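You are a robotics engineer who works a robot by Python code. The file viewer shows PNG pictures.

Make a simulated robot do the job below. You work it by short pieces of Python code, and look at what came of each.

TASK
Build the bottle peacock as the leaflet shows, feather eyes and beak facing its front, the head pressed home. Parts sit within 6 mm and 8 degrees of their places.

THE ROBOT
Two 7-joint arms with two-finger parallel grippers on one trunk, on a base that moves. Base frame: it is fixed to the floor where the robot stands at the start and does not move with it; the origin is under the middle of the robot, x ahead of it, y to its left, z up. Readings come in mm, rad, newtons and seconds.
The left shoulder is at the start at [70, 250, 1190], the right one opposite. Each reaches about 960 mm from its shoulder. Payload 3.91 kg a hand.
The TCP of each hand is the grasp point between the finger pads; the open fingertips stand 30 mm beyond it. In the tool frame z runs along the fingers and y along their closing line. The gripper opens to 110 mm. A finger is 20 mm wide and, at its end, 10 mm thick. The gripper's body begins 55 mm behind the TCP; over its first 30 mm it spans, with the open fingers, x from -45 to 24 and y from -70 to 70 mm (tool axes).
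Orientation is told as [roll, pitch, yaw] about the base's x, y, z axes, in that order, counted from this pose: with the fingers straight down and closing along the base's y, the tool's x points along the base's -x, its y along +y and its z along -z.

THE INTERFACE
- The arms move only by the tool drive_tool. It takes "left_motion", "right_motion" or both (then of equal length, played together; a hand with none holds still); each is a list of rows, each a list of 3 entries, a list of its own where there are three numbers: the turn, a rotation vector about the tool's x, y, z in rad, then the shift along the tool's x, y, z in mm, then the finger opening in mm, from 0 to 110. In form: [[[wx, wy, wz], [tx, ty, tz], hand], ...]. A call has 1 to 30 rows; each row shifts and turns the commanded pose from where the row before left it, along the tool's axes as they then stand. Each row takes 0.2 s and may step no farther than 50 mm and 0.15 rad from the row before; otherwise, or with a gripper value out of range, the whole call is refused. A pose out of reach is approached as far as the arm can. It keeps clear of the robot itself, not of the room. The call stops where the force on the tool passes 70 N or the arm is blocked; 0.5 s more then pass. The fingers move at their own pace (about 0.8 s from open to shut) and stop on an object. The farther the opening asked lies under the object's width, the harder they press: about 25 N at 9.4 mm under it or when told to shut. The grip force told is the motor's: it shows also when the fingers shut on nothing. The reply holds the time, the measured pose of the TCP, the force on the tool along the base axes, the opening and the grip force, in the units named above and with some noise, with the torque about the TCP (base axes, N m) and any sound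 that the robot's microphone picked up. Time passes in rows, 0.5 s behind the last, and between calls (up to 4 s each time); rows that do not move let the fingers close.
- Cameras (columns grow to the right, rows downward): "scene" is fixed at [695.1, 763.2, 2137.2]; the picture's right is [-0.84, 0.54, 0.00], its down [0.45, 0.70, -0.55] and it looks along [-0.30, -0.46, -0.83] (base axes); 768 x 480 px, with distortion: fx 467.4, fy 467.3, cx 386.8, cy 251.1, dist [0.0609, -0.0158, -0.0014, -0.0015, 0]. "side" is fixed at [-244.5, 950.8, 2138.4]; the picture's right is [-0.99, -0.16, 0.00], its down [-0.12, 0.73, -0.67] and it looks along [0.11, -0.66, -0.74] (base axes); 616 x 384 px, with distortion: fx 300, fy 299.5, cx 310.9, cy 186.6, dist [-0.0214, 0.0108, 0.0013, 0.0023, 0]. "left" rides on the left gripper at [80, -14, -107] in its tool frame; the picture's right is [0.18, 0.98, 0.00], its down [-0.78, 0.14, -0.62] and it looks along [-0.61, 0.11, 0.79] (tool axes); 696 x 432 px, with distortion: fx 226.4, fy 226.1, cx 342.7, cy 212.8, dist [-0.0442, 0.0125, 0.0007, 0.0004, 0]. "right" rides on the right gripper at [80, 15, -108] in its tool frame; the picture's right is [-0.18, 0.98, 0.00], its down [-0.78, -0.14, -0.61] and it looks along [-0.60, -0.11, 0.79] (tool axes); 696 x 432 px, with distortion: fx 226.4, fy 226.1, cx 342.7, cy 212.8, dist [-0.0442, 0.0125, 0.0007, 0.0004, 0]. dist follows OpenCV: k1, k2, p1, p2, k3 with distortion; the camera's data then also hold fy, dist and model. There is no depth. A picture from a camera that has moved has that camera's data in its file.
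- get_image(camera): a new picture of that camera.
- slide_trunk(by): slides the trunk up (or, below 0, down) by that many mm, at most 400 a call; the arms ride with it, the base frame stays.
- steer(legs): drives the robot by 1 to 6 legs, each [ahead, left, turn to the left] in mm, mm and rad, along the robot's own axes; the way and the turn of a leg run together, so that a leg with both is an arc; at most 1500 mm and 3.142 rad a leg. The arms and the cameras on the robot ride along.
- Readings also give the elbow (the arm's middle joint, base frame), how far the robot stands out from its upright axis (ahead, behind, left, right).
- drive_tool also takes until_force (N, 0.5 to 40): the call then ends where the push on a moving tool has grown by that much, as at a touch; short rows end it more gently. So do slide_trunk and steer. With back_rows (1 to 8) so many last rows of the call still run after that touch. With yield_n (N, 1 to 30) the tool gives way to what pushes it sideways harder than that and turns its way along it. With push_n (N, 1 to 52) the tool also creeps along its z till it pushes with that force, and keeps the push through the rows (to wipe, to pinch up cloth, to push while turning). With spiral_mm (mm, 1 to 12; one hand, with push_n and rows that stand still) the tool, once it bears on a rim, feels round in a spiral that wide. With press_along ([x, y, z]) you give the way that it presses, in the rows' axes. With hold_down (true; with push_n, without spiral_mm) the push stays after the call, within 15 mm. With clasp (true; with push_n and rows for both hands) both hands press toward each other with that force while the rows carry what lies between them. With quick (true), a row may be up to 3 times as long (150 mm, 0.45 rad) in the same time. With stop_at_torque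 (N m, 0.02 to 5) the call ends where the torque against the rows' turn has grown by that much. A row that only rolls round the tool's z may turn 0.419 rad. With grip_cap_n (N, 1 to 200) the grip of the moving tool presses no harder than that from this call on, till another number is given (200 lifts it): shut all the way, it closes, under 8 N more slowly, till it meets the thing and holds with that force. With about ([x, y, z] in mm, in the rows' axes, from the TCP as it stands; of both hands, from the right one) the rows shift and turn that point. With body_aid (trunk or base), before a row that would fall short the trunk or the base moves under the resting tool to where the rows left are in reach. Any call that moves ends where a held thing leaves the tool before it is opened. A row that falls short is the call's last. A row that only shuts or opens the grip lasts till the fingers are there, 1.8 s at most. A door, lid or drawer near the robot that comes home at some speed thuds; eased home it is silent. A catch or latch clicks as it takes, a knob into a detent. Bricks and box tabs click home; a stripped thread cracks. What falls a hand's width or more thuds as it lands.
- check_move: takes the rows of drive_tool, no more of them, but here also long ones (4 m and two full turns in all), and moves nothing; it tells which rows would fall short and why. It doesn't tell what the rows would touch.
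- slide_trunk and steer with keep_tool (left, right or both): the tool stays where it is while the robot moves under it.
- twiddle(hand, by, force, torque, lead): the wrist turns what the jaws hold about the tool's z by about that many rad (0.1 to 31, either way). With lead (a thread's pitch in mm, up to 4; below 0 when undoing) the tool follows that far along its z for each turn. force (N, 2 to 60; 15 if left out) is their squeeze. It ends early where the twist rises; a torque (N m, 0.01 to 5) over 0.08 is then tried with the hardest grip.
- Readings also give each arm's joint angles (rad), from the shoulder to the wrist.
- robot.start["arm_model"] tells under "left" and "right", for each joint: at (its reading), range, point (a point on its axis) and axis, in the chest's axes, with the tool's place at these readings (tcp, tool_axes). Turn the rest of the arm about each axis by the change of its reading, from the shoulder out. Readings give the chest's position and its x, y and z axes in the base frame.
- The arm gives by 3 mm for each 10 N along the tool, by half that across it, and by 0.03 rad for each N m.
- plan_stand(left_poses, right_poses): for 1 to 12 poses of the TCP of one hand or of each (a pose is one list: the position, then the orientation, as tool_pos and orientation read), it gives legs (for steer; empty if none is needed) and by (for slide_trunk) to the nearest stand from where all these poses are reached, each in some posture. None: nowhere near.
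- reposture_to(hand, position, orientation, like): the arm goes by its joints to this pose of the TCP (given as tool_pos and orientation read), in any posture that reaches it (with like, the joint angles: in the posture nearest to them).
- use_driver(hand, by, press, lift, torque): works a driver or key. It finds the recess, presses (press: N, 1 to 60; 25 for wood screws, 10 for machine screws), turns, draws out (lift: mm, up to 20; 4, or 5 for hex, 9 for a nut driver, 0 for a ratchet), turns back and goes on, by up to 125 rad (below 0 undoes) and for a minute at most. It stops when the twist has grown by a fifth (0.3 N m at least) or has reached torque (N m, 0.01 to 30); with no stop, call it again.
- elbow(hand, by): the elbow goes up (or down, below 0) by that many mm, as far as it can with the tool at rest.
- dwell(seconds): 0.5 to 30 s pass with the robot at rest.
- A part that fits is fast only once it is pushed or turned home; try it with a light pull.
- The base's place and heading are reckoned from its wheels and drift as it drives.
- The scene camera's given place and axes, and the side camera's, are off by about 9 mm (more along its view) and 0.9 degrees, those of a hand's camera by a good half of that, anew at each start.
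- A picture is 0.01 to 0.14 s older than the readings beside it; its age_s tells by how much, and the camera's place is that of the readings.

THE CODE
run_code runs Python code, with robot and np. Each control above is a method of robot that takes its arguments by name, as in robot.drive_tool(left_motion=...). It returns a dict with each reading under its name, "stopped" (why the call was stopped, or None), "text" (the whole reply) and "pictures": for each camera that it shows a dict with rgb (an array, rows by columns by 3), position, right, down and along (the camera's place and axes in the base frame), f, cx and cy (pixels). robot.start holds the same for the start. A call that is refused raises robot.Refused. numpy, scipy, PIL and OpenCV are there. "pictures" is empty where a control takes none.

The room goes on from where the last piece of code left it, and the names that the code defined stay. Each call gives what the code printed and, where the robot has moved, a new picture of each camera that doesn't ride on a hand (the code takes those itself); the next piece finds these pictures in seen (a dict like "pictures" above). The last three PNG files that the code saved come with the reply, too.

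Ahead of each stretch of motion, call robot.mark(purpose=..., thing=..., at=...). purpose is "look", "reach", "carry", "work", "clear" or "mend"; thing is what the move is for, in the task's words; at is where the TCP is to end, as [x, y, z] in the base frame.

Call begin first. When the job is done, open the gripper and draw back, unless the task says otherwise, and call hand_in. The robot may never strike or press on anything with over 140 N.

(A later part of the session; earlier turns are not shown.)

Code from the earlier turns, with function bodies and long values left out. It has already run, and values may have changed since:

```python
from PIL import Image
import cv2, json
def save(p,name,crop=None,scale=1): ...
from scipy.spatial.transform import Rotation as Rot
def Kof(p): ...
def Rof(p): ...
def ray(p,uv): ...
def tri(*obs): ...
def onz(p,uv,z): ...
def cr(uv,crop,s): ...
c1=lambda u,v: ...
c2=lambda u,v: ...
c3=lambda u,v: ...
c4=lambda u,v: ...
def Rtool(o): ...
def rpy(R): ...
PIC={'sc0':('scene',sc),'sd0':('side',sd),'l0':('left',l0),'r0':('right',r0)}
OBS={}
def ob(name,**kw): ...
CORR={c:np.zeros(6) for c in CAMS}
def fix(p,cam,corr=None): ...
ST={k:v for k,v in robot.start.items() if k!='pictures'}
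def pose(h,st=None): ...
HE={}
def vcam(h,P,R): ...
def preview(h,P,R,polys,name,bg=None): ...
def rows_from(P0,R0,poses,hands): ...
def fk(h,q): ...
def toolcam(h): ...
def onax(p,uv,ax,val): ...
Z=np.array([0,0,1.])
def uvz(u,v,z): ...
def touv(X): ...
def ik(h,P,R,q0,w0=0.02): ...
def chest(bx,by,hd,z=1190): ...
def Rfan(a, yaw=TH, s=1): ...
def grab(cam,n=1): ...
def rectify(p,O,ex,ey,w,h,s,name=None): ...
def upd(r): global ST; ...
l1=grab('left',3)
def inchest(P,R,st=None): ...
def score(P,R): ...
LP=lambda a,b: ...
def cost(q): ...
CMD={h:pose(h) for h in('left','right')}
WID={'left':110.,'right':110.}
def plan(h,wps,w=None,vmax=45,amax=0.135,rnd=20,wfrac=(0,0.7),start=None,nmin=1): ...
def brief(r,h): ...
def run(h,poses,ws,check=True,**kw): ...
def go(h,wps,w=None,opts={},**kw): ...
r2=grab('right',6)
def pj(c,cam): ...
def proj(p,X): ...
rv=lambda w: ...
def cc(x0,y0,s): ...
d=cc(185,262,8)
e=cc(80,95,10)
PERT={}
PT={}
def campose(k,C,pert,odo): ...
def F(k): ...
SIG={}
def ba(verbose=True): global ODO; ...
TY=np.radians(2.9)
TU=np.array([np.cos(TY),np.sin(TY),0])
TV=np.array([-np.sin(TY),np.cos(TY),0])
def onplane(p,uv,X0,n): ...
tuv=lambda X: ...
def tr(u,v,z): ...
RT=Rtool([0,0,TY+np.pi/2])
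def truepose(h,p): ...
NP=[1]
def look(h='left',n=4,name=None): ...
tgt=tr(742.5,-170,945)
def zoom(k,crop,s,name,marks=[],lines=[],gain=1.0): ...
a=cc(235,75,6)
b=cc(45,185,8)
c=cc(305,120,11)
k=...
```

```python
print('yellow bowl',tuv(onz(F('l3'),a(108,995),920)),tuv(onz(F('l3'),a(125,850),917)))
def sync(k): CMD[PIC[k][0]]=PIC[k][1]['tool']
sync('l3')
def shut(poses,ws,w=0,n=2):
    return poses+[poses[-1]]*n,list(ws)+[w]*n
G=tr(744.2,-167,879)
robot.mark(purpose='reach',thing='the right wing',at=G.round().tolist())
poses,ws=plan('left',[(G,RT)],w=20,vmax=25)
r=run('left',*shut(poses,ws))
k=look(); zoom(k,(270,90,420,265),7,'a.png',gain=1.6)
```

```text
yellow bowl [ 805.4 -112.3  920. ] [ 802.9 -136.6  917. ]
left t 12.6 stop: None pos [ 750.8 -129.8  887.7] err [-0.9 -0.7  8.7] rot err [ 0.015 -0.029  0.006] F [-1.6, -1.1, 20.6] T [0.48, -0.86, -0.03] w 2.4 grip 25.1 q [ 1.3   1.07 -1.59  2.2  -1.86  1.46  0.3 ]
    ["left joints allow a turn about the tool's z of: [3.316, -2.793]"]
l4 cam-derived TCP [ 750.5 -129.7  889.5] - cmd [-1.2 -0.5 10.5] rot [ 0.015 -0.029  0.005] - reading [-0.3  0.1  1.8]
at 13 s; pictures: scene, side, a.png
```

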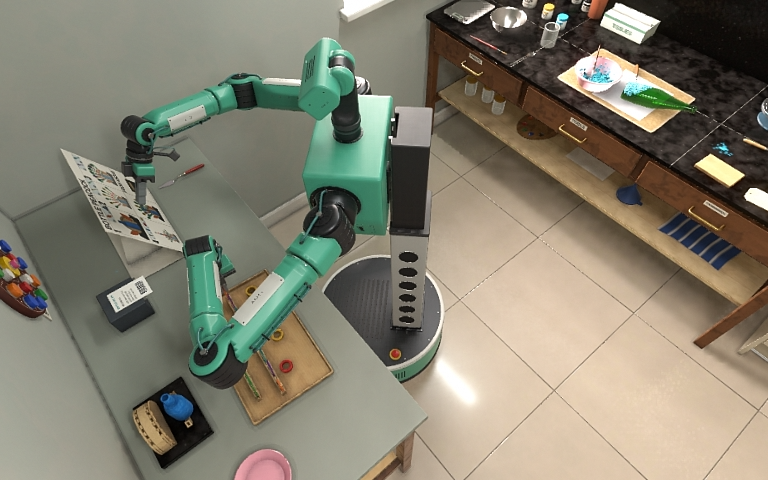

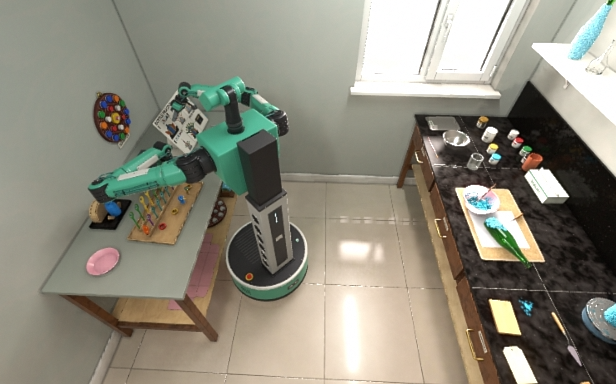

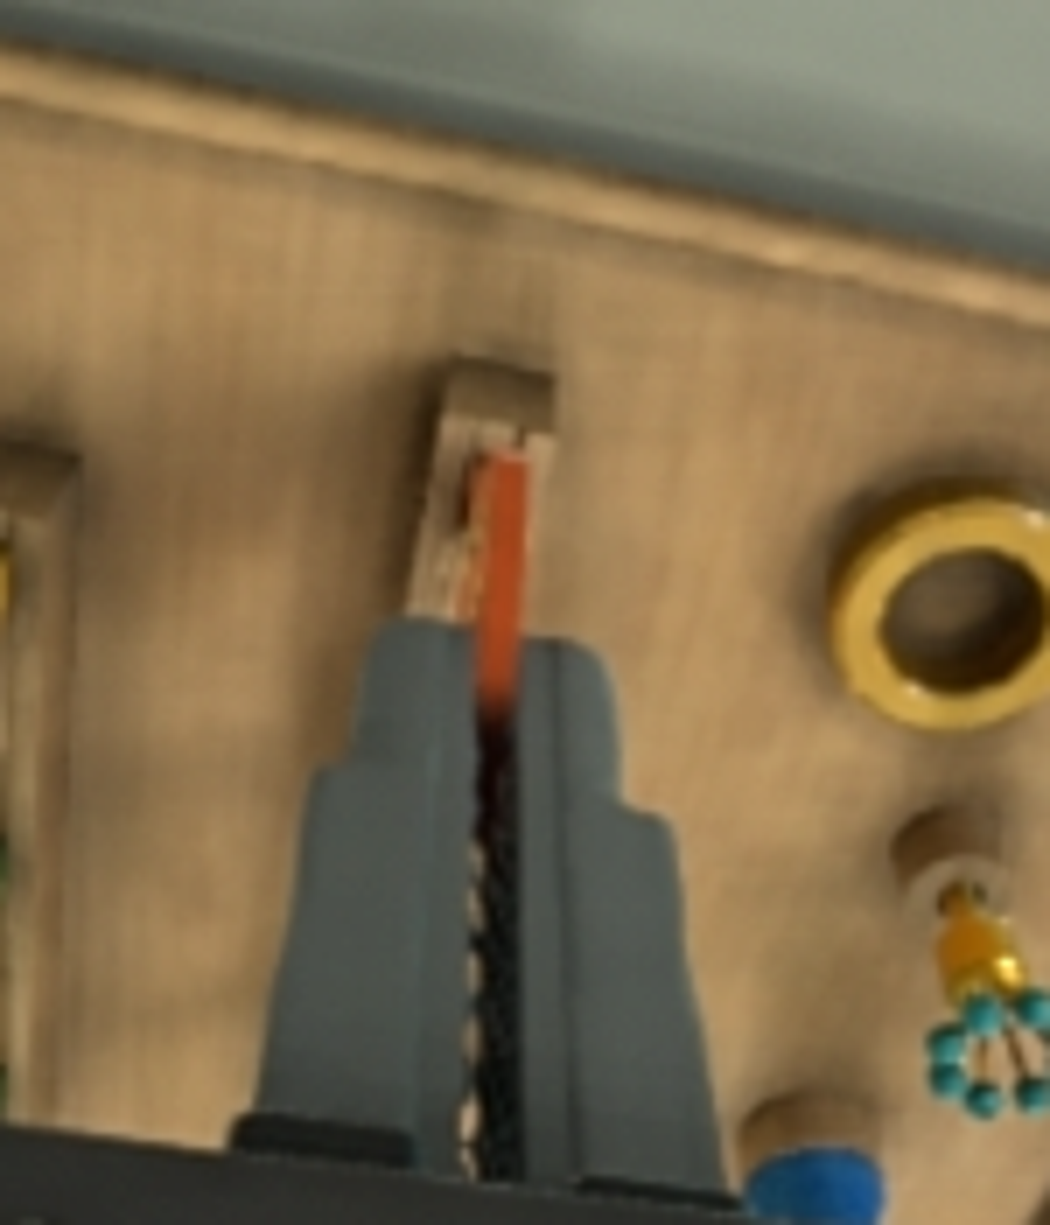

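```python
zoom('l4',(150,60,470,330),4.5,'a.png',gain=1.6)
sdx=grab('side',4); save(sdx,'b.png',crop=(110,140,210,245),scale=11)
rx=grab('right',3); save(rx,'c.png',crop=(348,0,696,216),scale=4)
r=robot.get_image(camera='left'); print(ST['left_ft_force'],ST['left_torque'])
```

```text
[-1.6, -1.1, 20.6] [0.48, -0.86, -0.03]
at 13 s; pictures: a.png, b.png, c.png
```

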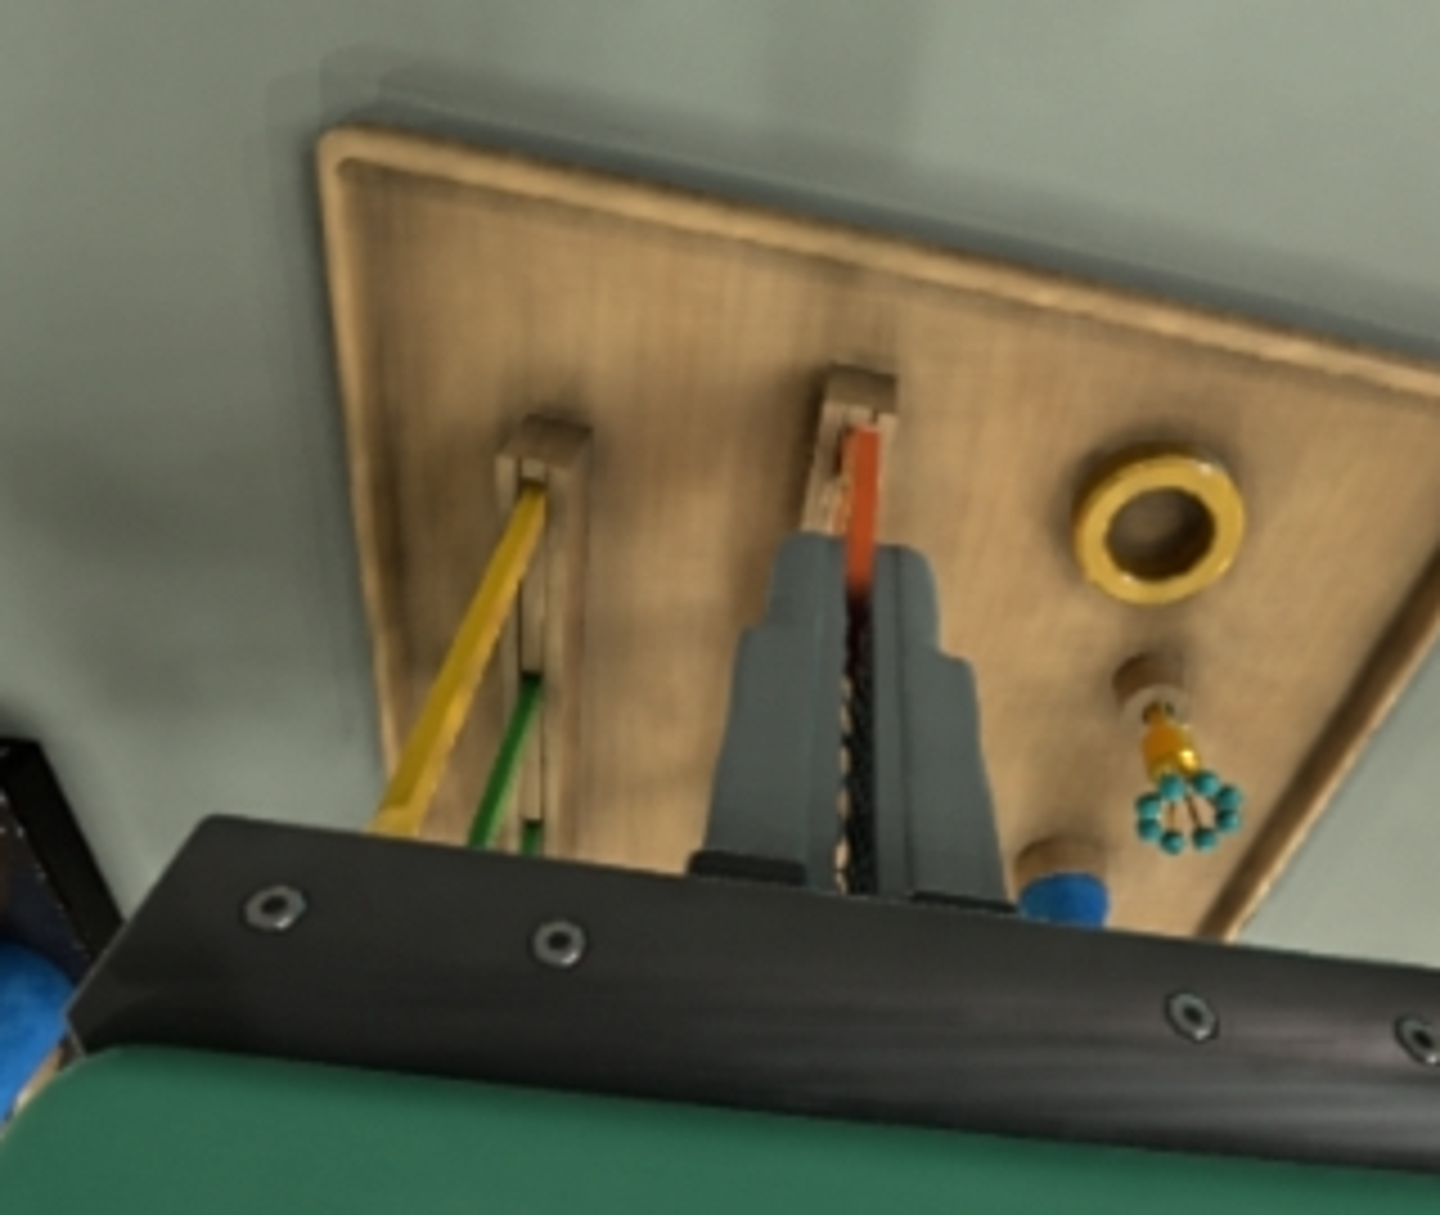

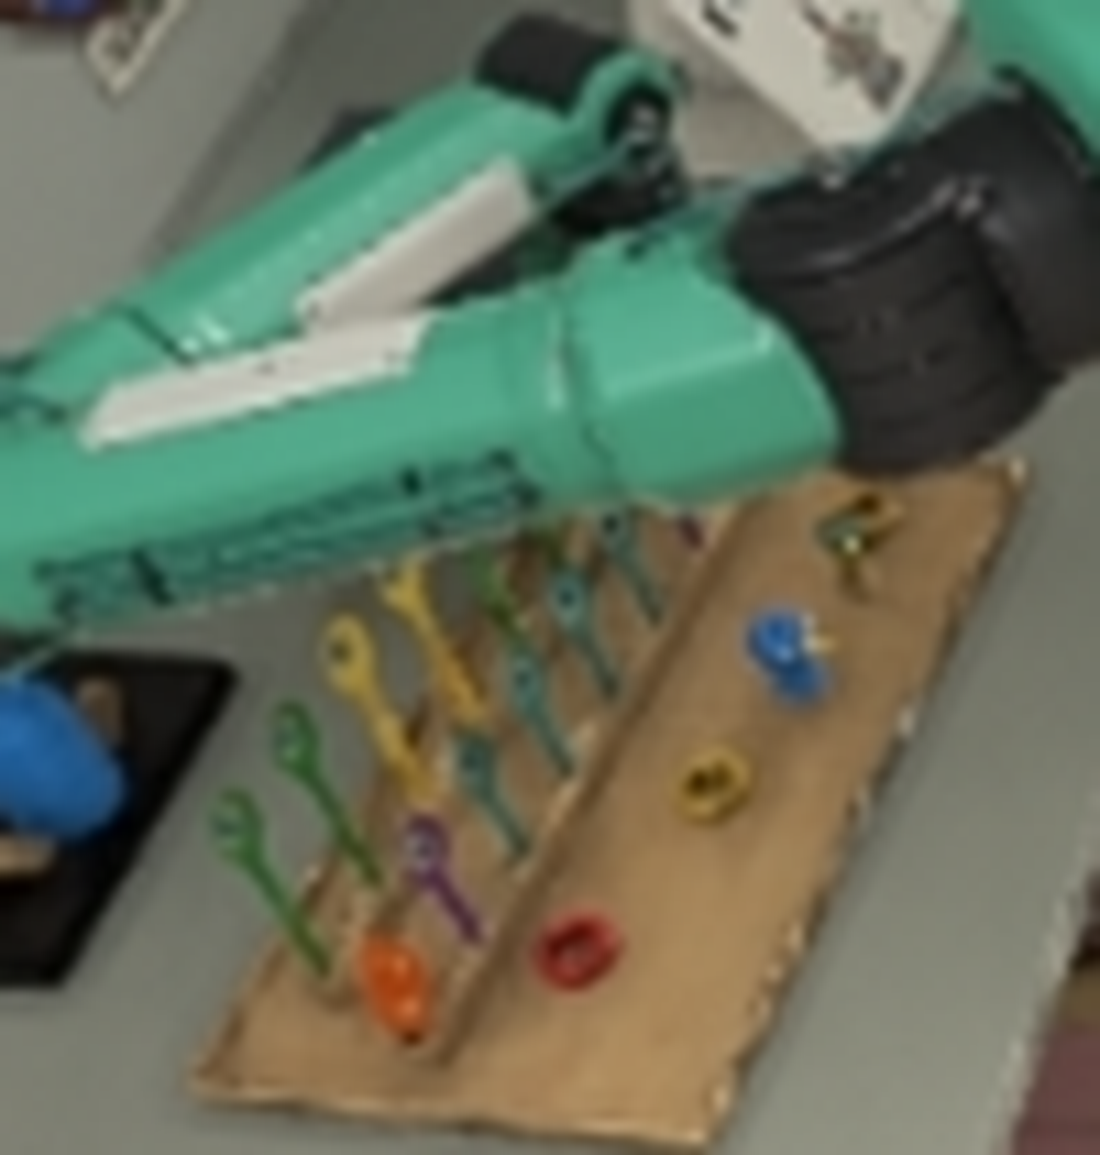

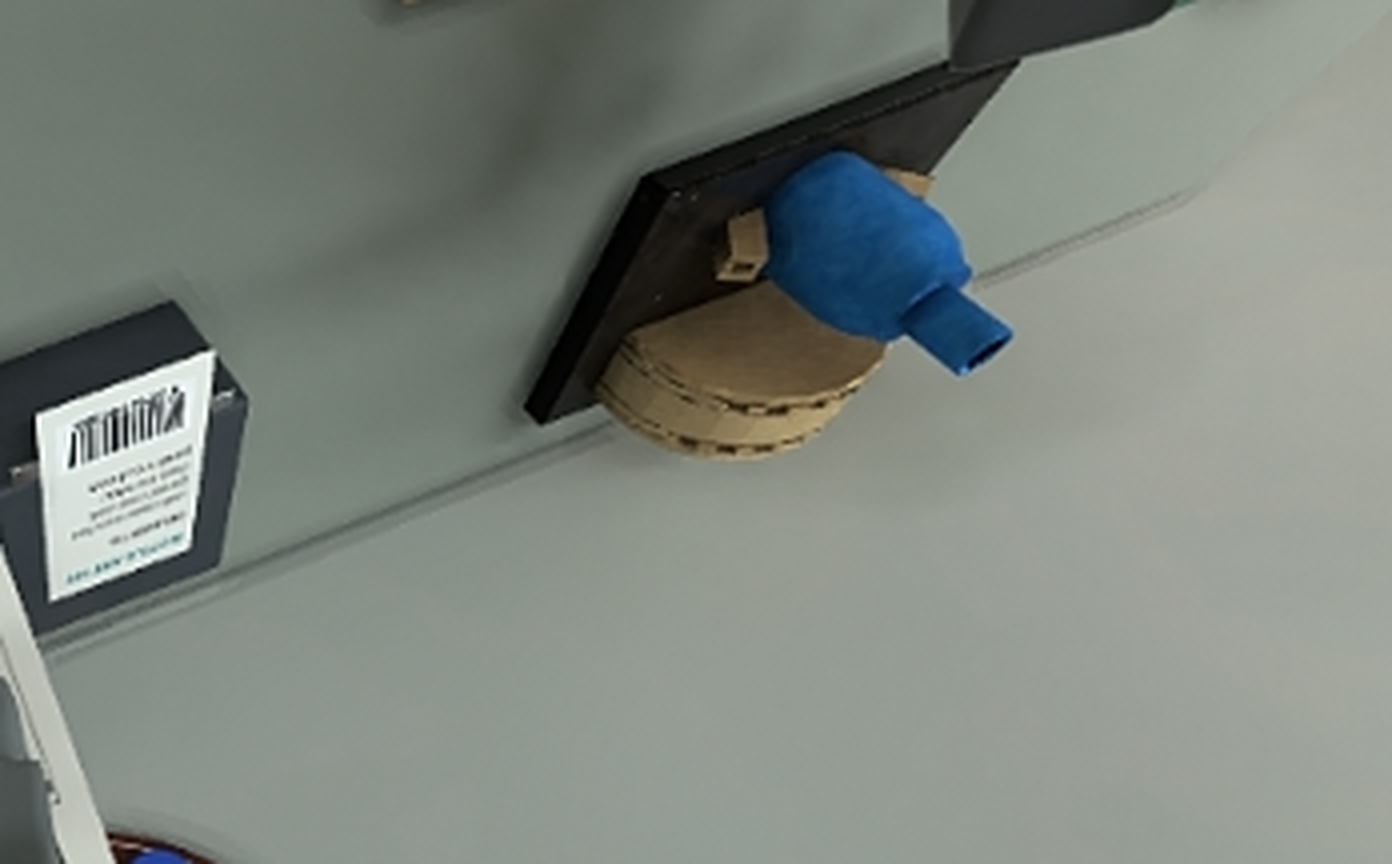

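```python
PY=np.radians(6.3); PU=np.array([np.cos(PY),np.sin(PY),0]);PV=np.array([-np.sin(PY),np.cos(PY),0])
def axis(a): return PV*np.sin(a)+Z*np.cos(a)
P4,R4=PIC['l4'][1]['tool']
a=cc(270,90,7)
print('slot edges',tuv(onz(F('l4'),a(470,460),803)),tuv(onz(F('l4'),a(458,524),803)),tuv(onz(F('l4'),a(442,417),803)),tuv(onz(F('l4'),a(556,437),803)))
tipT=R4.T@(tr(744.6,-167,785)-P4); print('tip in tool',tipT)
aR=-np.radians(35); Rw=Rfan(aR,PY); pre=PT['sockR']+axis(aR)*22-Rw@np.array([tipT[0],0,tipT[2]]); print(pre)
P0=CMD['left'][0]
wps=[(P0+[0,0,60],RT),(tr(750,-167,1065),RT),(tr(870,-130,1070),Rfan(aR*.4,PY)),(pre+axis(aR)*55,Rw),(pre,Rw)]
robot.mark(purpose='carry',thing='the right wing',at=pre.round().tolist())
r=go('left',wps,rnd=25)
k=look(); zoom(k,(0,0,696,432),2,'l.png',gain=1.4); zoom(k,(290,100,400,210),11,'a.png',gain=1.6,marks=[PT['sockR']])
```

```text
slot edges [ 747.8 -170.   803. ] [ 747.8 -160.6  803. ] [ 752.5 -175.1  803. ] [ 737.4 -175.4  803. ]
tip in tool [  0.891   1.465 104.473]
[1004.935   14.565  927.983]
left t 15.9 stop: None pos [1004.    14.5  931. ] err [-0.9 -0.1  3. ] rot err [0.005 0.003 0.006] F [-1.0, 0.2, -1.2] T [-0.01, -0.03, 0.0] w 2.4 grip 24.9 q [ 1.7   1.01 -2.03  1.44 -1.68  1.8  -0.38]
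    ["left joints allow a turn about the tool's z of: [2.618, -3.316]"]
l5 cam-derived TCP [1005.6   15.   930.1] - cmd [0.7 0.5 2.1] rot [0.004 0.002 0.007] - reading [ 1.6  0.5 -0.9]
at 16 s; pictures: scene, side, l.png, a.png
```

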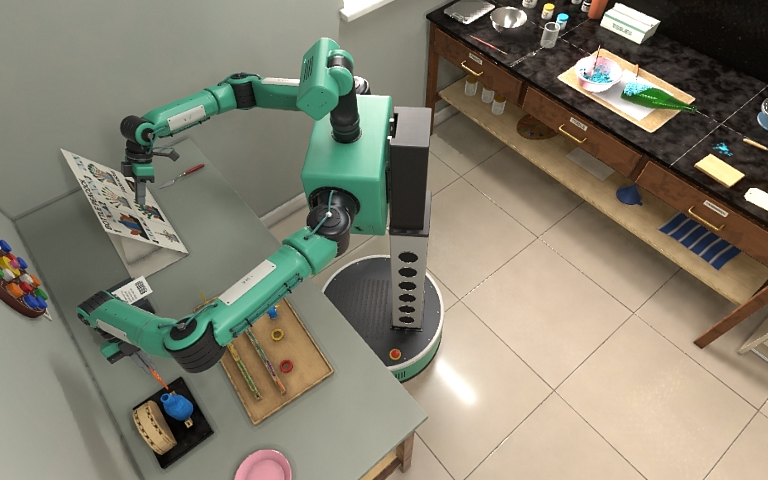

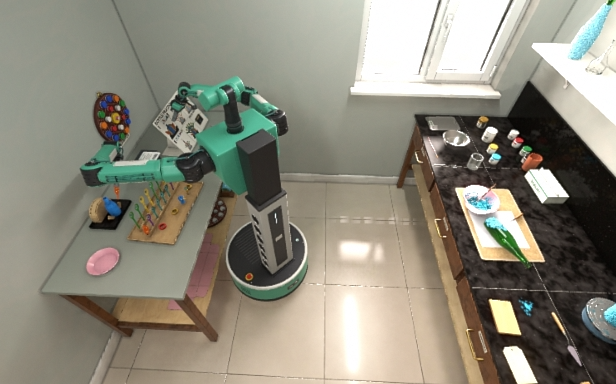

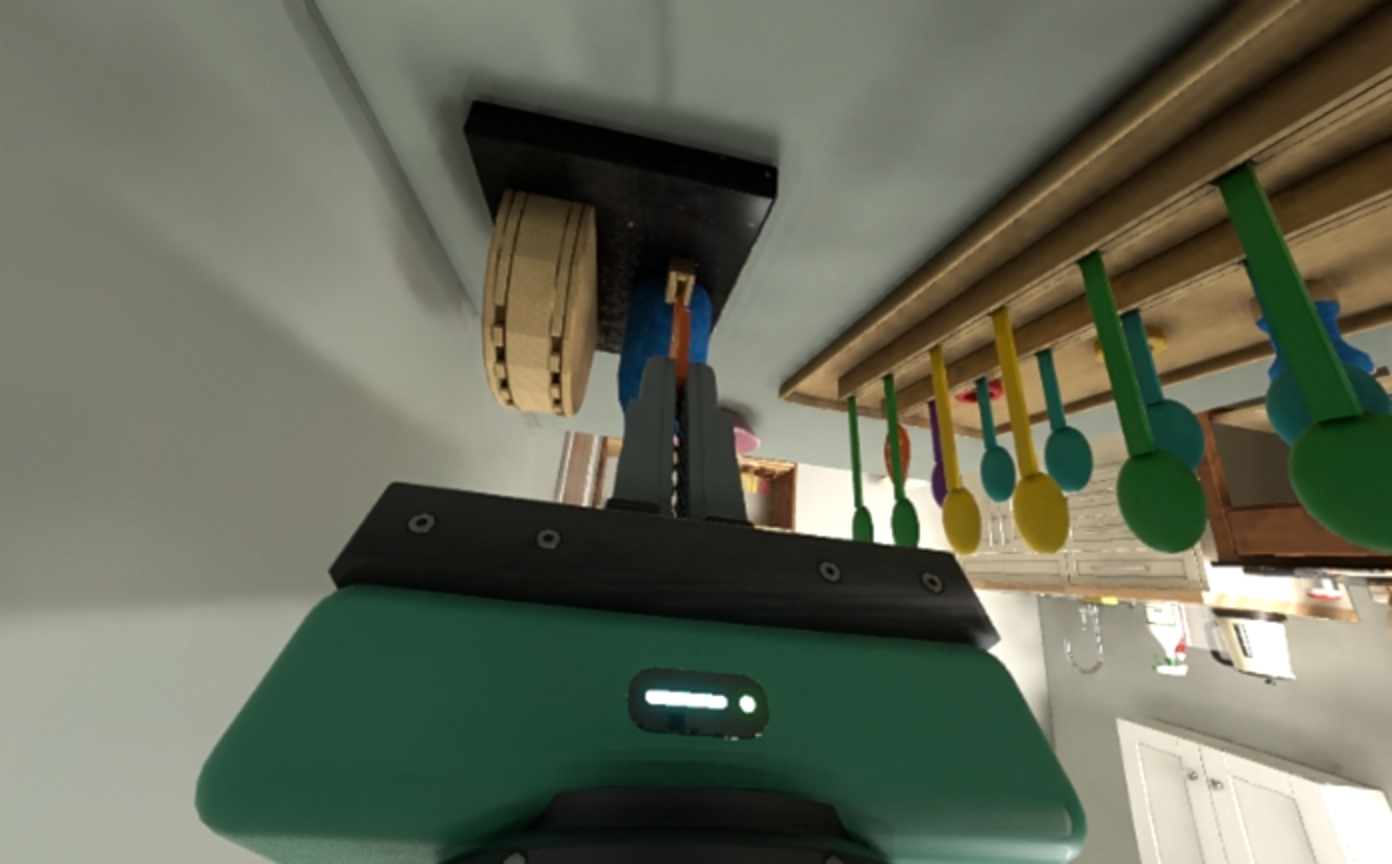

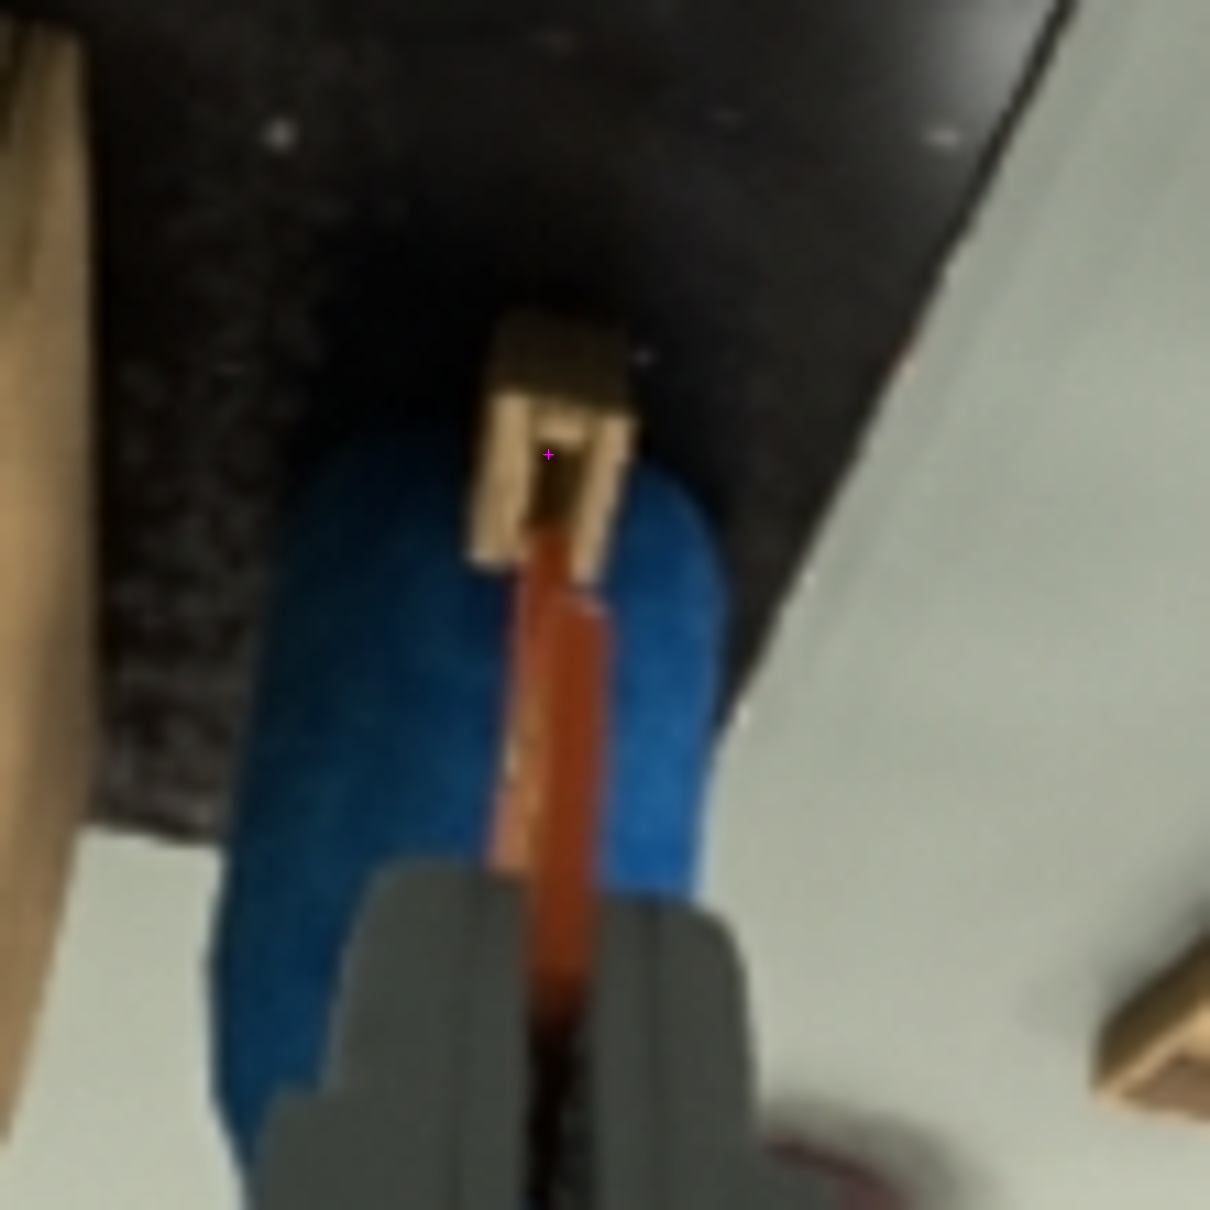

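```python
rx=grab('right',4); print(rx['position']-r2['position']); PIC['r5']=('right',rx); SIG['r5']=.5; PERT['r5']=PERT['r2'].copy()
zoom('r5',(470,10,620,135),9,'a.png',gain=1.2)
zoom('l5',(220,40,400,220),7,'b.png',gain=1.9)
zoom('l5',(322,122,358,172),26,'c.png',gain=2)
```

```text
[ 0.7 -0.4  0.7]
at 16 s; pictures: a.png, b.png, c.png
```

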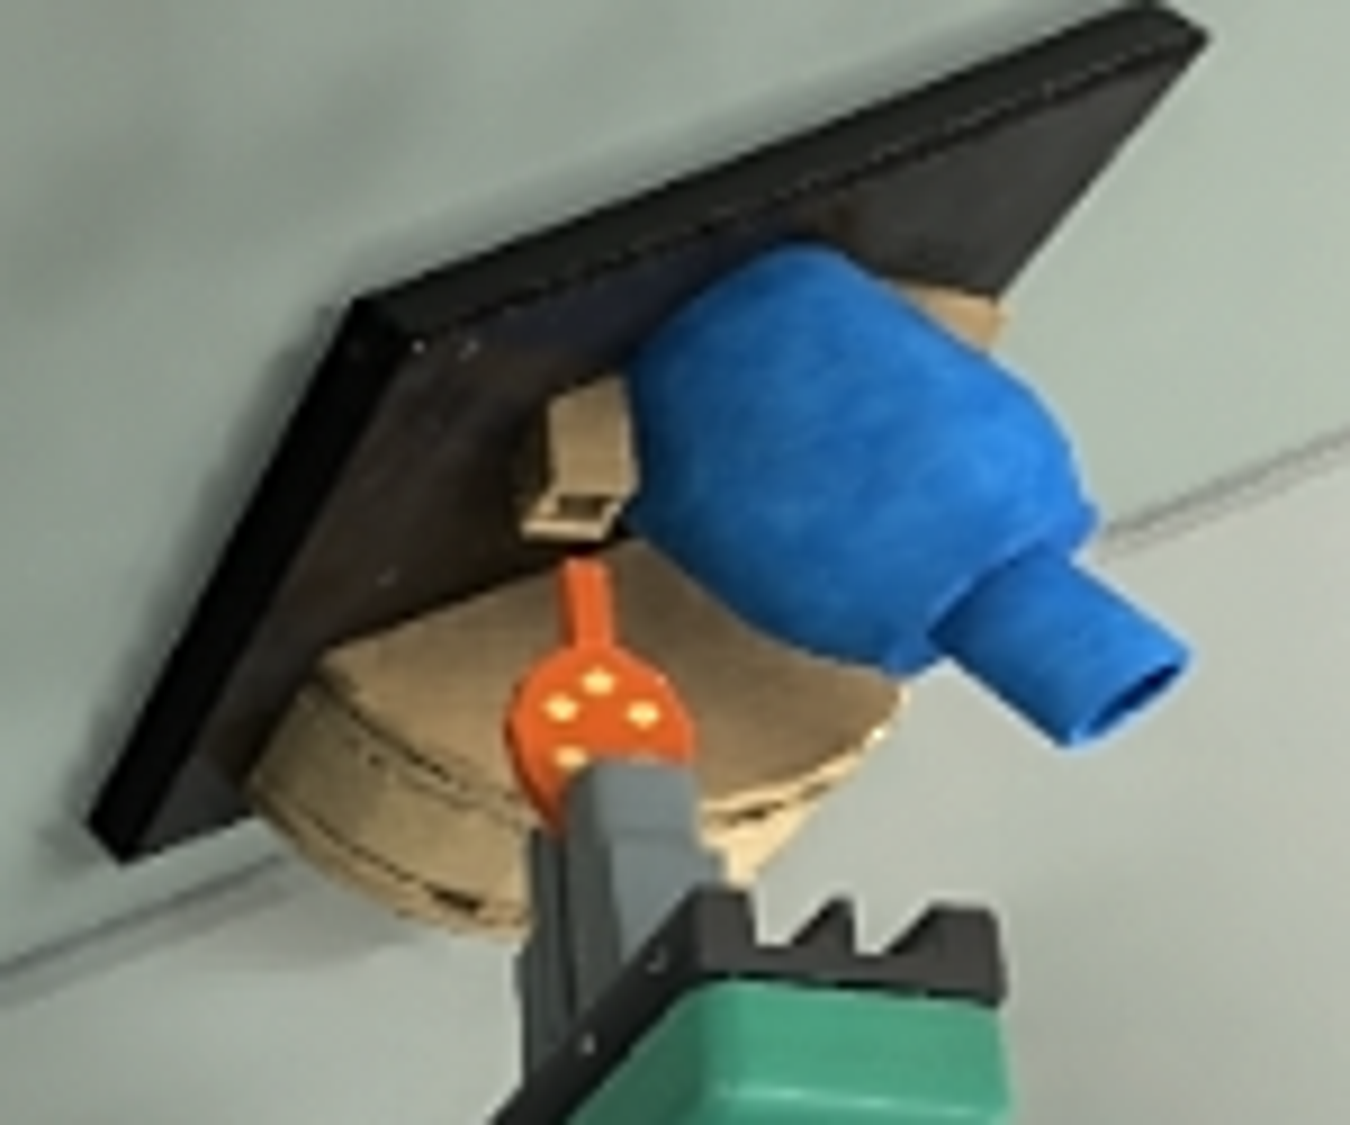

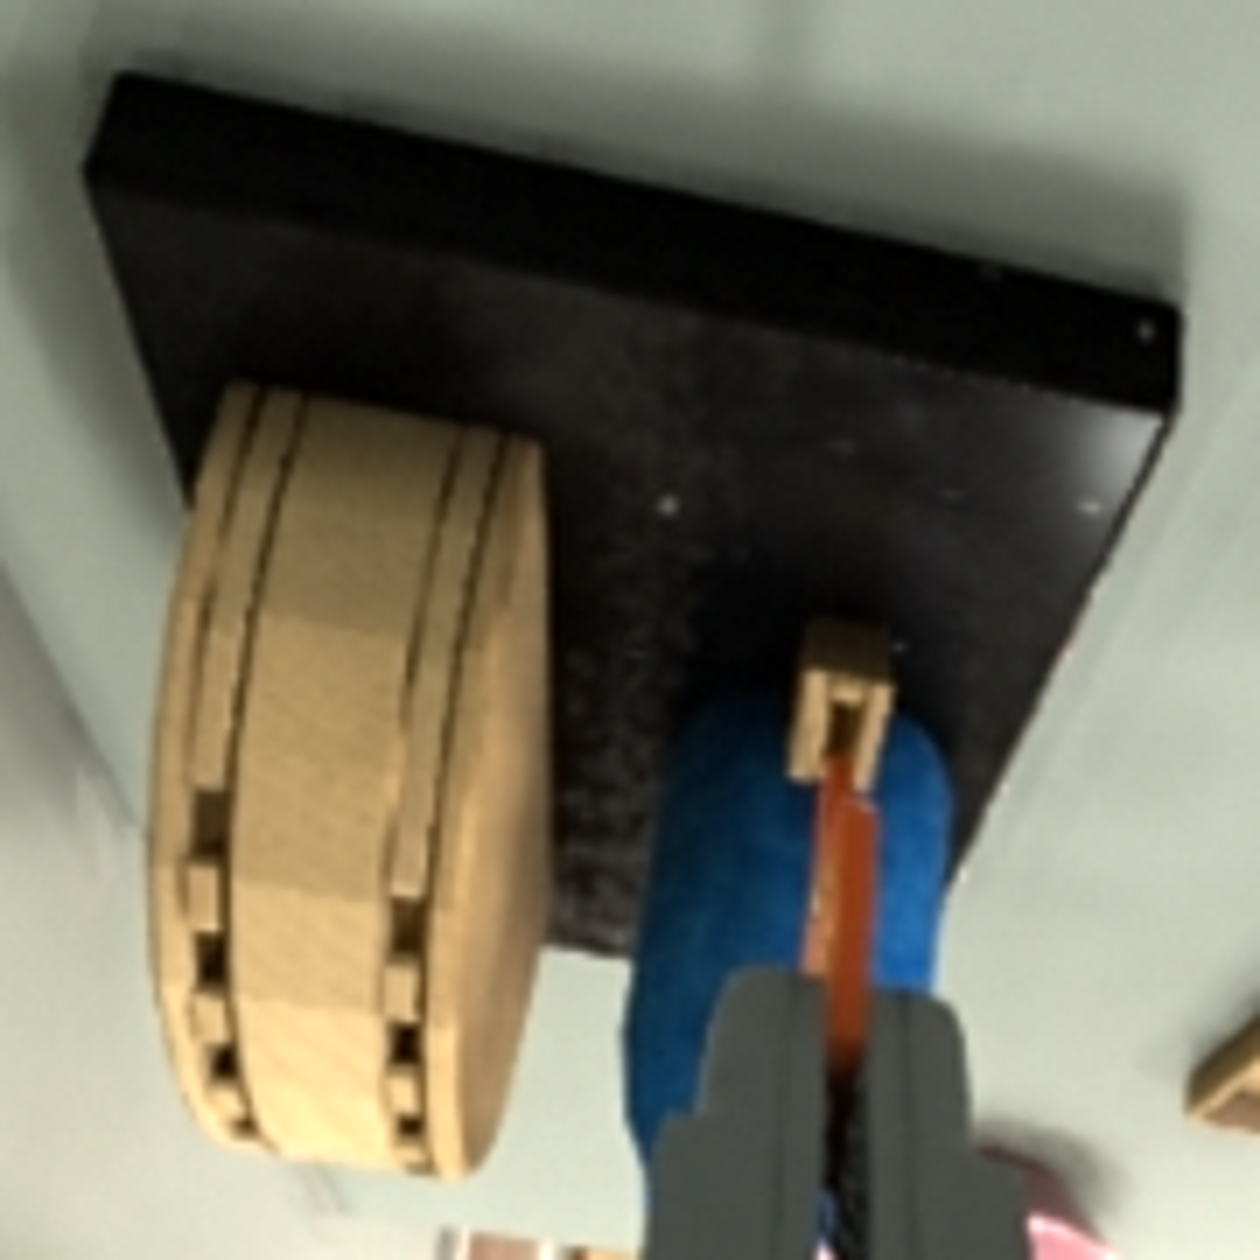

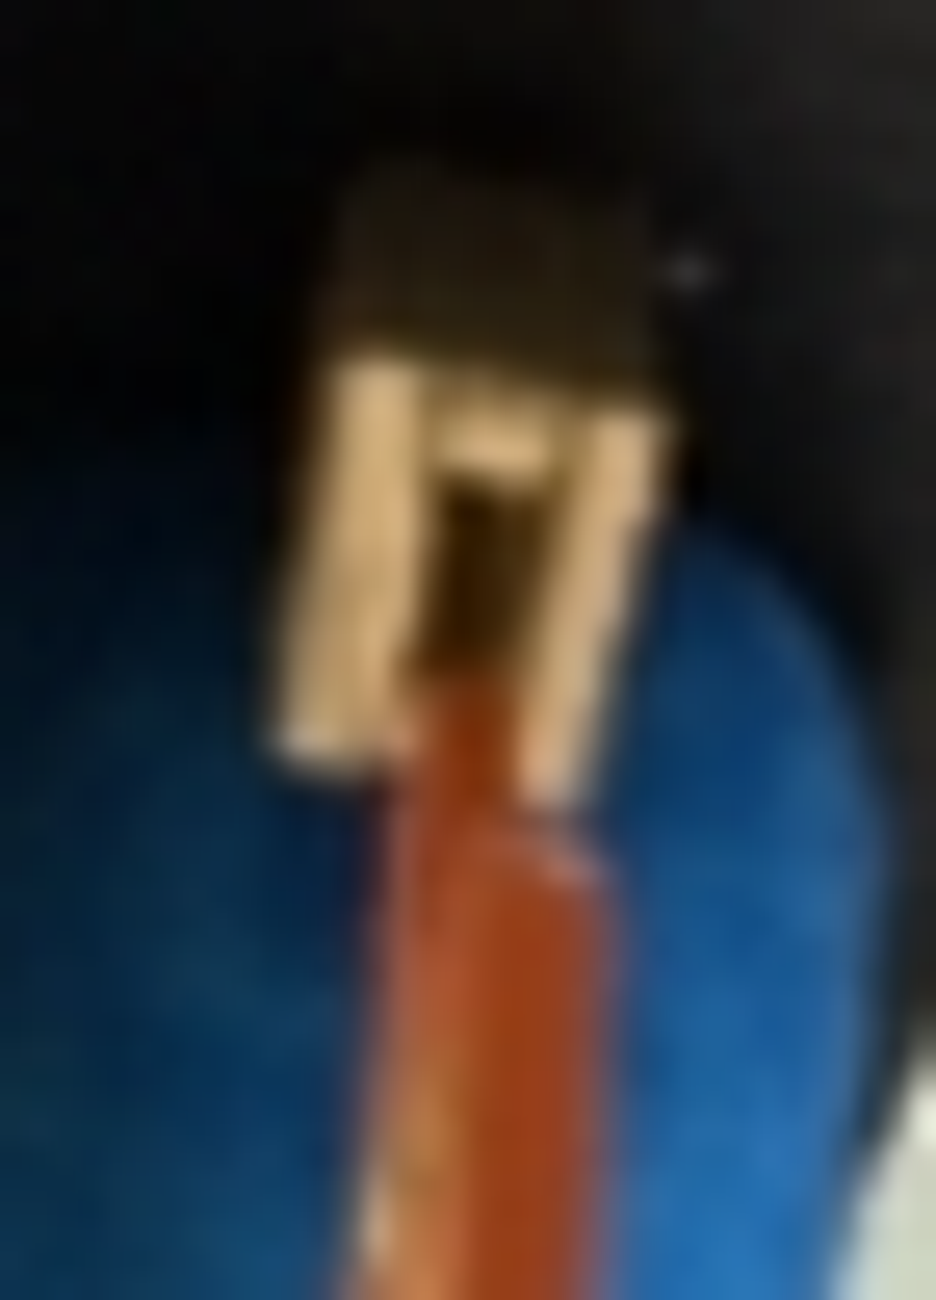

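```python
a=cc(470,10,9); b=cc(220,40,7); c=cc(322,122,26)
ob('bBRt',l5=b(85,177),r5=a(126,863));ob('bFRt',l5=b(1178,415),r5=a(405,338));ob('bFRb',l5=b(1180,310),r5=a(360,298));ob('dot4',l5=b(668,504),r5=a(387,577));ob('dot1',l5=b(1090,506))
ob('bBRb',l5=b(120,72),l3=cc(45,185,8)(303,102),r5=a(86,824));ob('bFLt',r5=a(1210,37));ob('btop',r5=a(1129,699))
for n,uv in dict(B0=(208,825),B1=(209,966),B2=(223,1062),F0=(408,931),F1=(404,1046),F2=(408,1127)).items(): ob(n,l5=b(*uv))
ob('sockR',l5=c(476,588),r5=a(578,508))
ob('t3',l5=c4(781,393))
s=ba(('w','b','sock','F','B')); print({k:v.round(3) for k,v in PERT.items()})
def tp(k):
    p=F(k); h=PIC[k][0]; Rc=Rof(p); R=Rc@(HE[h][1]@rv(CORR[h][:3])).T
    return p['position']-R@(HE[h][0]+HE[h][1]@CORR[h][3:]),R
P5,R5=tp('l5'); tool=lambda X:(R5.T@(X-P5)).round(2)
print('sock in tool',tool(PT['sockR']),'axis in tool',R5.T@axis(aR))
print('sock corners',[tool(onplane(F('l5'),c(*uv),PT['sockR'],axis(aR))) for uv in[(330,355),(672,410),(590,810),(268,765),(437,472),(553,487)]])
X,er=tri((F('l5'),c(462,665)),(F('r5'),a(572,558))); print('tip outer edge',tool(X),er)
for z in(100,102,104,106): print(z,[tool(onplane(F('l5'),c(*uv),P5+R5[:,2]*z,R5[:,2])) for uv in[(412,660),(515,672)]])
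print('from right',[tool(onplane(F('r5'),a(*uv),P5+R5[:,1]*2,R5[:,1])) for uv in[(572,558),(607,560),(580,648),(614,648),(598,682)]])
```

```text
cost 76.24412876017455 n 220 
left [ 0.011  0.012 -0.007  1.641 -2.802 -7.69 ] +- [0.002 0.001 0.001 0.207 0.527 0.627] 
right [0.002 0.001 0.01  6.292 0.198 1.475] odo [ 0.623 -2.407  0.002]
btop [990.6 137.6 927.5] sd [0.7 1.  1. ] 
bFLt [944.7 231.6 798.2] sd [0.8 1.3 1.3] 
bFRt [965.3  35.3 798. ] sd [0.6 0.8 1.1] 
bBRt [1107.3   51.1  797.7] sd [0.8 1.1 1.2] 
bBLt [1086.1  245.2  794.4] sd [2.3 2.5 5.6] 
bFRb [965.5  35.6 780.4] sd [0.6 0.8 1.1] 
bFLb [944.5 231.6 781.7] sd [0.8 1.2 1.3] 
sockR [996.2  85.3 826.5] sd [0.6 1.  1. ] 
sockL [984.1 190.  826.3] sd [1.  1.2 1.6] 
F0 [1052.9   96.6  869.5] sd [0.7 1.1 1. ] 
F1 [1051.1  113.6  880.5] sd [0.7 1.1 1. ] 
F2 [1049.1  133.4  886.2] sd [0.8 1.2 1.1] 
B0 [1082.    93.   861.6] sd [0.8 1.1 1. ] 
B1 [1080.1  108.2  875.6] sd [0.8 1.1 1. ] 
B2 [1078.4  126.9  883.6] sd [0.8 1.2 1.1] 
B3 [1076.7  146.9  887.1] sd [1.5 1.8 1.8] 
beak [625.2  -1.2 826.8] sd [0.8 0.9 1.2] 
wR_d0 [ 747.4 -129.2  862.1] sd [0.8 0.7 1.2] 
wR_d1 [ 747.8 -122.1  845.8] sd [0.9 0.7 1.2] 
wR_d2 [ 748.5 -136.3  846. ] sd [0.9 0.7 1.2] 
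wR_d3 [ 748.1 -121.2  831.2] sd [0.9 0.7 1.3] 
wR_d4 [ 749.3 -137.   830.3] sd [0.9 0.7 1.3] 
wR_tipc [ 749.2 -128.   881.6] sd [0.6 0.7 1.1] 
bBRb [1107.5   50.4  780.3] sd [0.9 1.3 1.4] 
{'l0': array([ 0.001,  0.   , -0.   ,  0.001,  0.122, -0.389]), 'r0': array([-0.001, -0.   ,  0.   ,  0.052, -0.191,  0.044]), 'l1': array([ 0.001, -0.001,  0.   ,  0.465,  0.145,  0.191]), 'r1': array([ 0.001, -0.   ,  0.   ,  0.295,  0.259,  0.025]), 'r2': array([ 0.   ,  0.   , -0.001, -0.245,  0.095,  0.02 ]), 'l3': array([ 0.   , -0.001,  0.002, -0.162,  0.05 ,  0.343]), 'r5': array([ 0.002, -0.   ,  0.001, -0.076,  0.132,  0.22 ]), 'l4': array([ 0., -0., -0., -0., -0., -0.]), 'l5': array([-0.001,  0.   , -0.   , -0.102, -0.587, -0.66 ])}
sock in tool [  0.69   0.81 125.22] axis in tool [-0.003  0.006 -1.   ]
sock corners [array([  9.04,  -6.5 , 125.15]), array([  9.4 ,   7.5 , 125.23]), array([ -8.03,   7.56, 125.28]), array([ -8.58,  -6.13, 125.2 ]), array([  5.1 ,  -1.4 , 125.19]), array([  5.36,   3.37, 125.22])]
tip outer edge [  3.07   0.08 108.5 ] [array([-0. ,  0.5]), array([-0.3, -0.1])]
100 [array([  6.68,  -2.37, 100.  ]), array([  6.94,   1.48, 100.  ])]
102 [array([  5.92,  -2.26, 102.  ]), array([  6.18,   1.62, 102.  ])]
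104 [array([  5.15,  -2.15, 104.  ]), array([  5.42,   1.77, 104.  ])]
106 [array([  4.39,  -2.04, 106.  ]), array([  4.66,   1.91, 106.  ])]
from right [array([  3.82,   2.  , 105.62]), array([ -3.26,   2.  , 105.63]), array([ 3.73,  2.  , 76.38]), array([-3.04,  2.  , 77.1 ]), array([ 0.73,  2.  , 66.  ])]
at 16 s; pictures: none, as the robot has not moved
```

```python
def rel(h,steps,w=None,**kw):
    P,R=CMD[h]; poses=[]
    for st in steps:
        st=np.array(st,float); P=P+R@st[:3]
        if len(st)>3: R=R@rv(st[3:])
        poses.append((P,R))
    ws=[WID[h] if w is None else w]*len(poses) if np.ndim(w)==0 else w
    return run(h,poses,ws,**kw)
sync('l5')
robot.mark(purpose='carry',thing='the right wing',at=(CMD['left'][0]+R5[:,2]*44).round().tolist())
r=rel('left',[(-.15,.5,7),(-.1,.35,6.5),(0,0,3)])
k=look(); zoom(k,(322,122,358,172),26,'c.png',gain=2,marks=[PT['sockR']])
rx=grab('right',4); PIC['r6']=('right',rx); PERT['r6']=PERT['r5'].copy(); SIG['r6']=.5; zoom('r6',(510,45,560,105),18,'a.png',gain=1.2,marks=[PT['sockR']])
```

```text
left t 16.7 stop: None pos [1002.    24.7  915.1] err [-1.6  0.1 -1.7] rot err [ 0.001  0.    -0.001] F [-0.1, -0.5, 0.2] T [-0.01, 0.02, -0.05] w 2.4 grip 24.8 q [ 1.68  1.02 -2.04  1.45 -1.7   1.77 -0.38]
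    ["left joints allow a turn about the tool's z of: [2.618, -3.316]"]
l6 cam-derived TCP [1001.8   24.4  916. ] - cmd [-1.7 -0.1 -0.8] rot [-0.002 -0.001 -0.002] - reading [-0.2 -0.3  0.9]
at 17 s; pictures: scene, side, c.png, a.png
```

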